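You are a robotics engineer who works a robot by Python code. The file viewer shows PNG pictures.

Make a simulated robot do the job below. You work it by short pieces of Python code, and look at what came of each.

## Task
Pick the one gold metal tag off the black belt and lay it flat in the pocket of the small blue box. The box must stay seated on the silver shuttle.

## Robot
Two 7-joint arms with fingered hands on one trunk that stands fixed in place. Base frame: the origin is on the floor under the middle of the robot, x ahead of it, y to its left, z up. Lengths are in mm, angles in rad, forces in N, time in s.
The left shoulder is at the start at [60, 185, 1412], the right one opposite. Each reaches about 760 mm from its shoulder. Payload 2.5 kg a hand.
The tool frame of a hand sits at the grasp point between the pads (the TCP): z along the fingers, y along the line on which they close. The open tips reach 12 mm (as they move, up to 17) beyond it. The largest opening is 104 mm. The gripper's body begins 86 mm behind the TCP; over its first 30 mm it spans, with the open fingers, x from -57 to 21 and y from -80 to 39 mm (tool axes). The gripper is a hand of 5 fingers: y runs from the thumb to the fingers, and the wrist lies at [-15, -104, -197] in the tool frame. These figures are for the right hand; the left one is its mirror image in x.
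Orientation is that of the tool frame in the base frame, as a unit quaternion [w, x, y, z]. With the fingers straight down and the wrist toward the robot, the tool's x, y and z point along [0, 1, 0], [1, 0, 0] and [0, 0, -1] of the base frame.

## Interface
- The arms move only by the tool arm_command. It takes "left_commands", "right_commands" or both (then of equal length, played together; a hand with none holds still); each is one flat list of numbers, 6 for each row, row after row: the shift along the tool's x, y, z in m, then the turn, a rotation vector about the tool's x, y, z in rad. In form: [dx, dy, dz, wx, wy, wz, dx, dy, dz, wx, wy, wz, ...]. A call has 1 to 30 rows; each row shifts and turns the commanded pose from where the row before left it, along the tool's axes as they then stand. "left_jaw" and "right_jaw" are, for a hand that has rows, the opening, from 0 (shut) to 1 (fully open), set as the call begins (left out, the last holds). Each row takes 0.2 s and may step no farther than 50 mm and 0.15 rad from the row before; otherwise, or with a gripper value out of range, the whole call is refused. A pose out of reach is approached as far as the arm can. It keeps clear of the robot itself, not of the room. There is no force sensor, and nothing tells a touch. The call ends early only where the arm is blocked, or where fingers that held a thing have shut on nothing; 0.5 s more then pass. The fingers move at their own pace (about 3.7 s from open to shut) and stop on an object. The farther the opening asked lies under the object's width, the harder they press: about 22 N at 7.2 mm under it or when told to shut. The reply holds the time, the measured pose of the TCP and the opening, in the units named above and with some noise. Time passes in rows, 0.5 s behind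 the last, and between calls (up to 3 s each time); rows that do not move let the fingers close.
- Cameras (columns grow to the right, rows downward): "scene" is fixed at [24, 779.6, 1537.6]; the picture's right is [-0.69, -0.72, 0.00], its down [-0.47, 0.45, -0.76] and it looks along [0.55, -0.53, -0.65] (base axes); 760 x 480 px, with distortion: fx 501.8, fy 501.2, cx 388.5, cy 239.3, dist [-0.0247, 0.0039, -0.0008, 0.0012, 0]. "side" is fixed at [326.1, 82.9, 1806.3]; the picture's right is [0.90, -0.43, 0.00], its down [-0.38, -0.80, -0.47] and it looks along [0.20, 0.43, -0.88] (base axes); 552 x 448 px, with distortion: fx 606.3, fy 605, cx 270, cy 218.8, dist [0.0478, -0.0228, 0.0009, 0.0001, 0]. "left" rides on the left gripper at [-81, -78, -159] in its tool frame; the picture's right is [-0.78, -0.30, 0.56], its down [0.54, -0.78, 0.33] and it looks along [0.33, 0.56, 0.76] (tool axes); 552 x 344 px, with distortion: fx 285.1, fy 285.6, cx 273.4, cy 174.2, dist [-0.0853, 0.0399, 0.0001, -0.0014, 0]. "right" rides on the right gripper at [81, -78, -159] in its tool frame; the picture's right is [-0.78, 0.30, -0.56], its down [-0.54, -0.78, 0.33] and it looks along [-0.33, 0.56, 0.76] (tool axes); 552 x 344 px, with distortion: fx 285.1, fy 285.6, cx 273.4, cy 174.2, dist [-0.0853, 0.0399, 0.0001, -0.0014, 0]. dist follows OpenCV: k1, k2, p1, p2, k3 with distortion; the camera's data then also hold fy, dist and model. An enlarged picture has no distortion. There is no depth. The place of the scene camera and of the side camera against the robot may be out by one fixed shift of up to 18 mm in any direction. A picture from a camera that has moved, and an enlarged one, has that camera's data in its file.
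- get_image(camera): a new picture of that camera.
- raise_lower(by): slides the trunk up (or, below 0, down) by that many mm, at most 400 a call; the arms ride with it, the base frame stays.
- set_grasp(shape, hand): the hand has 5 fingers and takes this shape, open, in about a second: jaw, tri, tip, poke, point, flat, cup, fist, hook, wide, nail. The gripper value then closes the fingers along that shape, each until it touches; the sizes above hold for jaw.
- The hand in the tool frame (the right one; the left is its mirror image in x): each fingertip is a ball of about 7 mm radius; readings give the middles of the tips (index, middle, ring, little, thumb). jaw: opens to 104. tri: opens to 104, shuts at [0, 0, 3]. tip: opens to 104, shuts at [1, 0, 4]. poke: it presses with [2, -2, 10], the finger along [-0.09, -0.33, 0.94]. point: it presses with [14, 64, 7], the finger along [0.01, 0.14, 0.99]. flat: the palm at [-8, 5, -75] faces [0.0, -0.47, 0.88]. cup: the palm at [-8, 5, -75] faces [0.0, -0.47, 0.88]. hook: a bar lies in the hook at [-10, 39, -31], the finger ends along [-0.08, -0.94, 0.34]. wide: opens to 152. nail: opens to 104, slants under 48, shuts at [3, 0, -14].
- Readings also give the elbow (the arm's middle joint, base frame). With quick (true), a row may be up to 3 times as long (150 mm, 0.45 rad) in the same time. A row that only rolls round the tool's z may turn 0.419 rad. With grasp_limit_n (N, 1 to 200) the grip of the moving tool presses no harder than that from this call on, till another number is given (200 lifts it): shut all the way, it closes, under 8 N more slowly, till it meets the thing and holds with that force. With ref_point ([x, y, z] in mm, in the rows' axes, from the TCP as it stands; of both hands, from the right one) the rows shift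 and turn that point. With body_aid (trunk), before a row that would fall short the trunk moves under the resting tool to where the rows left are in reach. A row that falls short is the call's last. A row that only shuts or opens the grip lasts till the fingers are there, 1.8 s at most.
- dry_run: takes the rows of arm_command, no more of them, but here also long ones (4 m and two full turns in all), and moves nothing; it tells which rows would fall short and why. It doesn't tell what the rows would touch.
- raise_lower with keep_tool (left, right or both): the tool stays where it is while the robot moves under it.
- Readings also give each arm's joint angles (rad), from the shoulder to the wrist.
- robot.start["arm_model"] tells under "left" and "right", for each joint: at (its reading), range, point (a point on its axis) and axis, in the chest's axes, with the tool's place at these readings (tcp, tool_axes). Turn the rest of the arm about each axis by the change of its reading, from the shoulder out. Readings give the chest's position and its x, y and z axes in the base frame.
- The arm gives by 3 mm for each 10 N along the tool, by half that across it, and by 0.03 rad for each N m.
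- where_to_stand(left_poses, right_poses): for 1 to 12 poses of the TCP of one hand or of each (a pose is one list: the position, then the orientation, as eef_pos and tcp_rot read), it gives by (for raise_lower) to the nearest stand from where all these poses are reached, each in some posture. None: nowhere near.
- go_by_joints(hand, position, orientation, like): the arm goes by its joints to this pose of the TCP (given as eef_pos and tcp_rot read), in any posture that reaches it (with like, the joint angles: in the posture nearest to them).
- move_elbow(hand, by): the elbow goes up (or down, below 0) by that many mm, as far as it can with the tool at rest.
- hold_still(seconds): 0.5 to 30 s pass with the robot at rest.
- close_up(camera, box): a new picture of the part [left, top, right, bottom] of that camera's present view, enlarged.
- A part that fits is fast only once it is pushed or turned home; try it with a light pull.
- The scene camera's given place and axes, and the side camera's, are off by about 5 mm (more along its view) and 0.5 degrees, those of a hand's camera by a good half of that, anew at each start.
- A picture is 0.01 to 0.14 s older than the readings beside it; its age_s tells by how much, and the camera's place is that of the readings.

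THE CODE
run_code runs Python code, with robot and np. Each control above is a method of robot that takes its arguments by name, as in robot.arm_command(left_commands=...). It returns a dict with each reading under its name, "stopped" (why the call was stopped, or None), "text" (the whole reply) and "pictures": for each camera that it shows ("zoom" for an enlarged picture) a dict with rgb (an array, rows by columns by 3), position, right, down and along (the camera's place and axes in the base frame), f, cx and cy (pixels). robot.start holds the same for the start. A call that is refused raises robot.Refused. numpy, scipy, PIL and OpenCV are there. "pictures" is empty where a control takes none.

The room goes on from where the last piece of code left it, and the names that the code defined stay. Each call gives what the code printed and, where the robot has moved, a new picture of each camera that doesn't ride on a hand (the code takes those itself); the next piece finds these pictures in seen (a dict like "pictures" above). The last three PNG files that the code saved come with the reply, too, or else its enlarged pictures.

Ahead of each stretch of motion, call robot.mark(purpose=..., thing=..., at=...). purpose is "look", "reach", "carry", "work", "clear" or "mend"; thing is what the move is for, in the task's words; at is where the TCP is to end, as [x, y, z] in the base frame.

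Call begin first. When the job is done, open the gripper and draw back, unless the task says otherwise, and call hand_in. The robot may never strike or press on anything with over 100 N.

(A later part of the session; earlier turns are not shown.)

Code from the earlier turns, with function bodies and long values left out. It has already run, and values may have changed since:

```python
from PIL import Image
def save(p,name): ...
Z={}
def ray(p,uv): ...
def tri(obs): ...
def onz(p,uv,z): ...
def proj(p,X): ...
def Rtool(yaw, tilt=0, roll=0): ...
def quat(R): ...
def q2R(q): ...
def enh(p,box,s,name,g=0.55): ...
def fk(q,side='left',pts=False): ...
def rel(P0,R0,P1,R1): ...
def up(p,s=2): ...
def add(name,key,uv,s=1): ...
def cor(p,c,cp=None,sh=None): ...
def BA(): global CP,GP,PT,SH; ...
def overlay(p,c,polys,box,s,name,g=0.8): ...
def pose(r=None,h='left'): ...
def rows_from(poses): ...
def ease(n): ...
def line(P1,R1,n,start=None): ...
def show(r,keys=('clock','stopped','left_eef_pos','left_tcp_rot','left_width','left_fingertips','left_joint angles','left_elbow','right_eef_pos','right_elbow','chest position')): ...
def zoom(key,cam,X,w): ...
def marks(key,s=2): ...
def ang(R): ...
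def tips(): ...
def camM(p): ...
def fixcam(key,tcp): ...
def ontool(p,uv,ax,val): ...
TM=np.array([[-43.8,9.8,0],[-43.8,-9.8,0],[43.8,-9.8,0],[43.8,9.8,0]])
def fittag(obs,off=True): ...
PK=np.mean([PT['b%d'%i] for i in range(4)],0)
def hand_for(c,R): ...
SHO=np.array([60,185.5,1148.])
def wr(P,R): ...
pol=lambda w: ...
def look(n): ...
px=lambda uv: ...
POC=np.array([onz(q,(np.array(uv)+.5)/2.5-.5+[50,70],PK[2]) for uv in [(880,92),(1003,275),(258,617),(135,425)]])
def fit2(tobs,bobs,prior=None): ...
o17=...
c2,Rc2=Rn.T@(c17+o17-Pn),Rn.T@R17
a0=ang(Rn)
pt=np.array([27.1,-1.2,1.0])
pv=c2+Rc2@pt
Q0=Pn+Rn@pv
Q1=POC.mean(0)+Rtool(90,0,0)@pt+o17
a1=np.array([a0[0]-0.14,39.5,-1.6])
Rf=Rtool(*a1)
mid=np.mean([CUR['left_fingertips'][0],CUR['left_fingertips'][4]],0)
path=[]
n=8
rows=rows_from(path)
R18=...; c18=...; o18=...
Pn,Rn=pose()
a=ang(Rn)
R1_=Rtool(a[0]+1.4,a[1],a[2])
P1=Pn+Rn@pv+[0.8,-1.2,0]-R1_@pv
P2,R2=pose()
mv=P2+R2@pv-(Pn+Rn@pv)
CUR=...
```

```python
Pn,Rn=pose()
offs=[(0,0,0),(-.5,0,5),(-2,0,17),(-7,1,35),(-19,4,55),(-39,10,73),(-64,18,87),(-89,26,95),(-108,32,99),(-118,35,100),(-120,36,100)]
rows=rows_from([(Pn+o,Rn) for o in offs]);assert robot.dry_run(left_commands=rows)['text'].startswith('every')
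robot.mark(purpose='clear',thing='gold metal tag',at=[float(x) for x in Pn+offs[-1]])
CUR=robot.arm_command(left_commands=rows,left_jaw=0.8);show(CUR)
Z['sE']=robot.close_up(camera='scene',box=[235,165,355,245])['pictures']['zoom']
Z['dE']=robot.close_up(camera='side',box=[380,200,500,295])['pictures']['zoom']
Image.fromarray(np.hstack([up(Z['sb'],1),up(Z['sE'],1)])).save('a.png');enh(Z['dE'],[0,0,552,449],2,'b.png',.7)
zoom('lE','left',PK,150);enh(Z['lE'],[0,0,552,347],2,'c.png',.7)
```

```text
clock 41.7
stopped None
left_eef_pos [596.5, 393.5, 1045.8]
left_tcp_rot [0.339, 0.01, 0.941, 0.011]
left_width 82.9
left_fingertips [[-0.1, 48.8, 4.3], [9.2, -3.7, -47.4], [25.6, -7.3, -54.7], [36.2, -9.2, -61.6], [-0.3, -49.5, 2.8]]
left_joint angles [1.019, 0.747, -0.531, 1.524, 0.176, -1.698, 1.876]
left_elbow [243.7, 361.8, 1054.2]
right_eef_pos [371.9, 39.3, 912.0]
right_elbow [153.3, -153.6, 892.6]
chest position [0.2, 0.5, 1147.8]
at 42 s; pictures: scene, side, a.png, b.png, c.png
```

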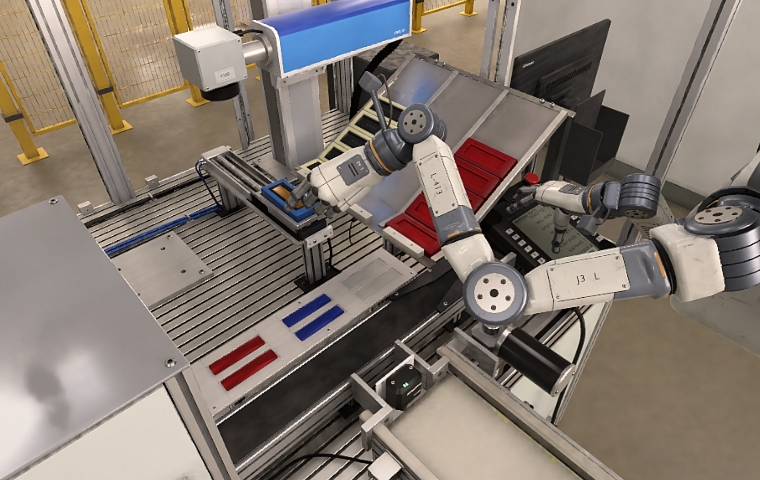

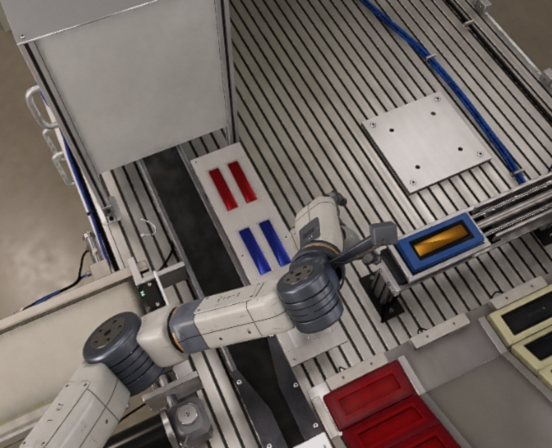

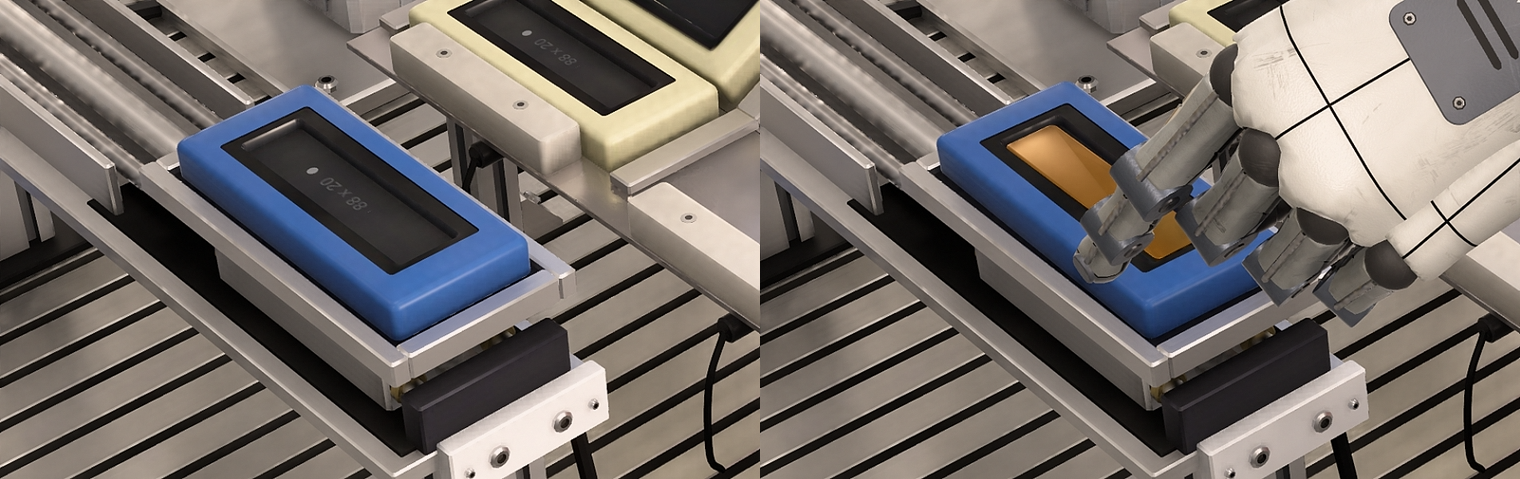

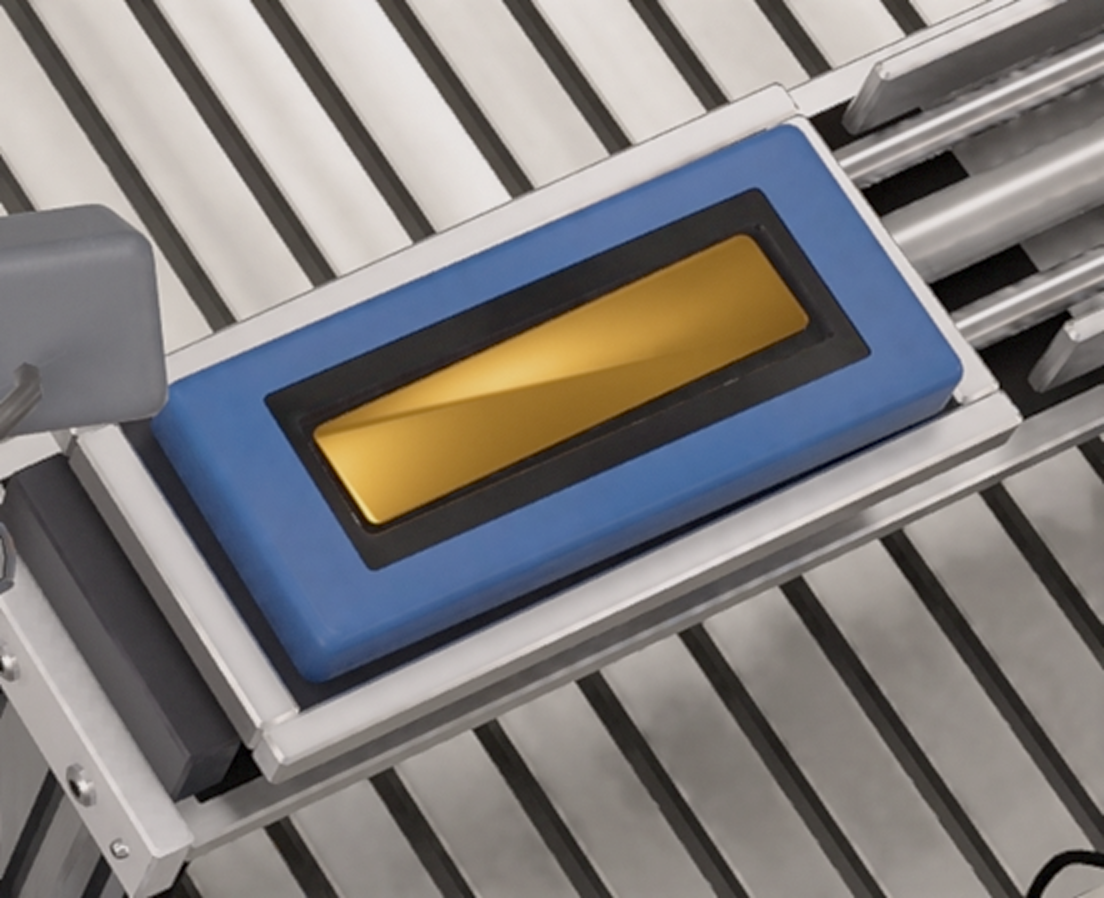

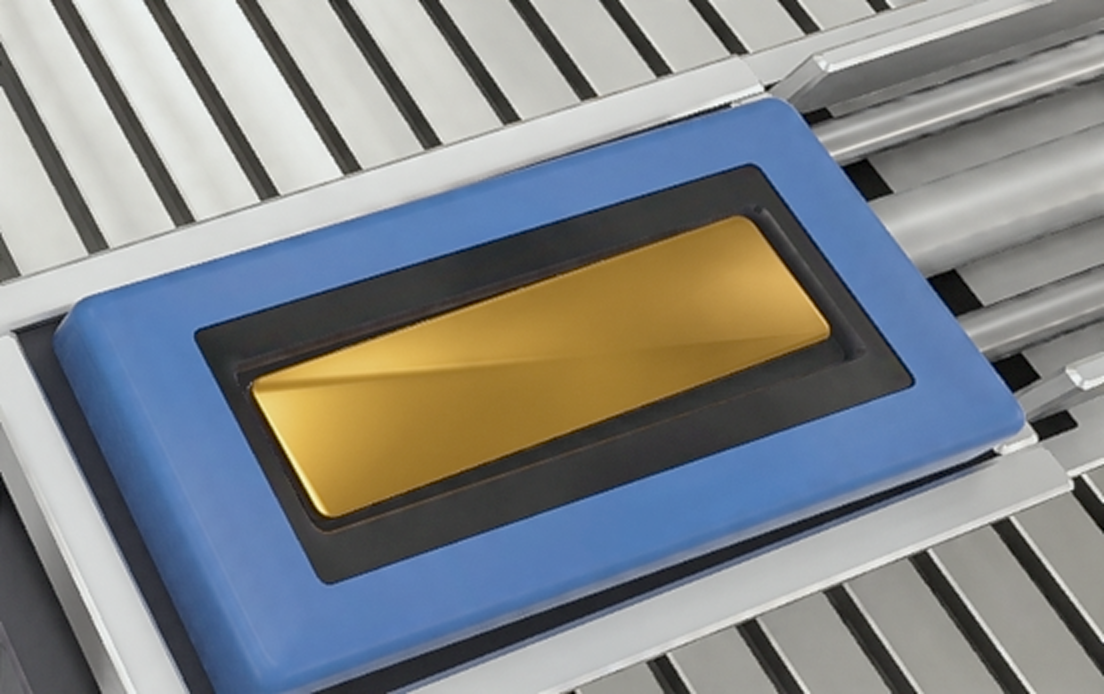

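```python
sE,dE=cor(Z['sE'],'s'),cor(Z['dE'],'d')
for n,a,b in [('b0',(219,142),(757,185)),('b1',(306,102),(873,355))]:
    X,e=tri([(sE,a),(dE,px(b))]);print(n,'moved',X-PT[n],e)
print('near box corner before/after',tri([(cor(Z['sb'],'s'),(392,303)),(cor(Z['db'],'d'),(75,203))])[0],tri([(sE,(387,298)),(dE,px((163,397)))])[0])
fixcam('lE',CUR['left_eef_pos']);old=dict(PT)
for i,uv in enumerate([(757,185),(873,355),(374,572),(264,395)]): PT['b%d'%i]=onz(dE,px(uv),PK[2]);print(i,PT['b%d'%i]-old['b%d'%i])
PK=np.mean([PT['b%d'%i] for i in range(4)],0)
fit2({'lE':{0:(746,213),1:(834,334),2:(324,520),3:(247,381)},'dE':{0:(749,233),1:(811,323),2:(372,527),3:(311,430)},'sE':{0:(246,145),1:(294,123)}},
     {'lE':{0:(753,161),1:(918,385),2:(326,586),3:(192,330)},'dE':{0:(757,185),1:(873,355),2:(374,572),3:(264,395)},'sE':{0:(219,142),1:(306,102)}});
```

```text
b0 moved [ 1.96 -0.88  0.54] [0.13 0.13]
b1 moved [ 1.83 -0.97  0.22] [0.25 0.25]
near box corner before/after [673.35 385.24 952.03] [675.7 385.5 952.9]
lE given-derived [ 1.49 -1.11 -0.61]
0 [ 2.39 -0.6  -0.01]
1 [ 1.71 -1.07 -0.01]
2 [2.09 0.63 0.01]
3 [2.55 0.99 0.01]
tag-pocket [ 4.43  3.56 -4.46] ang [91.5   6.91 -7.27] sd [0.4  0.19 0.66 0.25 0.54 1.34] offs [ 2.23 -1.18 -4.25 -0.87 -0.44 -0.77 22.08 19.56 16.73] cost 19805.1
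[[ 47.66  13.75   2.01]
 [ 48.17  -5.68  -0.47]
 [-38.8   -6.63 -10.92]
 [-39.31  12.8   -8.44]]
in tool [-50.18 -32.89 174.03] [-6.16 32.84  0.28]
at 42 s; pictures: none, as the robot has not moved
```

```python
d2=lambda d:{k:(2*v[0]+.5,2*v[1]+.5) for k,v in d.items()}
fit2({'lE':{0:(746,213),1:(834,334),2:(324,520),3:(247,381)},'dE':{0:(749,233),1:(811,323),2:(372,527),3:(311,430)},'sE':d2({0:(246,145),1:(294,123)})},
     {'lE':{0:(753,161),1:(918,385),2:(326,586),3:(192,330)},'dE':{0:(757,185),1:(873,355),2:(374,572),3:(264,395)},'sE':d2({0:(219,142),1:(306,102)})});
```

```text
tag-pocket [-0.78  0.44 -0.87] ang [90.17 -0.39 -0.72] sd [0.37 0.17 0.59 0.17 0.39 1.14] offs [ 0.37 -1.01  0.44  0.01 -0.02  0.01  0.02 -0.16  0.12] cost 10.7
[[ 42.99  10.37  -1.05]
 [ 43.05  -9.23  -1.3 ]
 [-44.55  -9.49  -0.7 ]
 [-44.61  10.11  -0.45]]
in tool [-50.08 -35.69 163.11] [ 0.54 40.02 -1.08]
at 42 s; pictures: none, as the robot has not moved
```

Request:
hand_in()

```text
Handed in.
```

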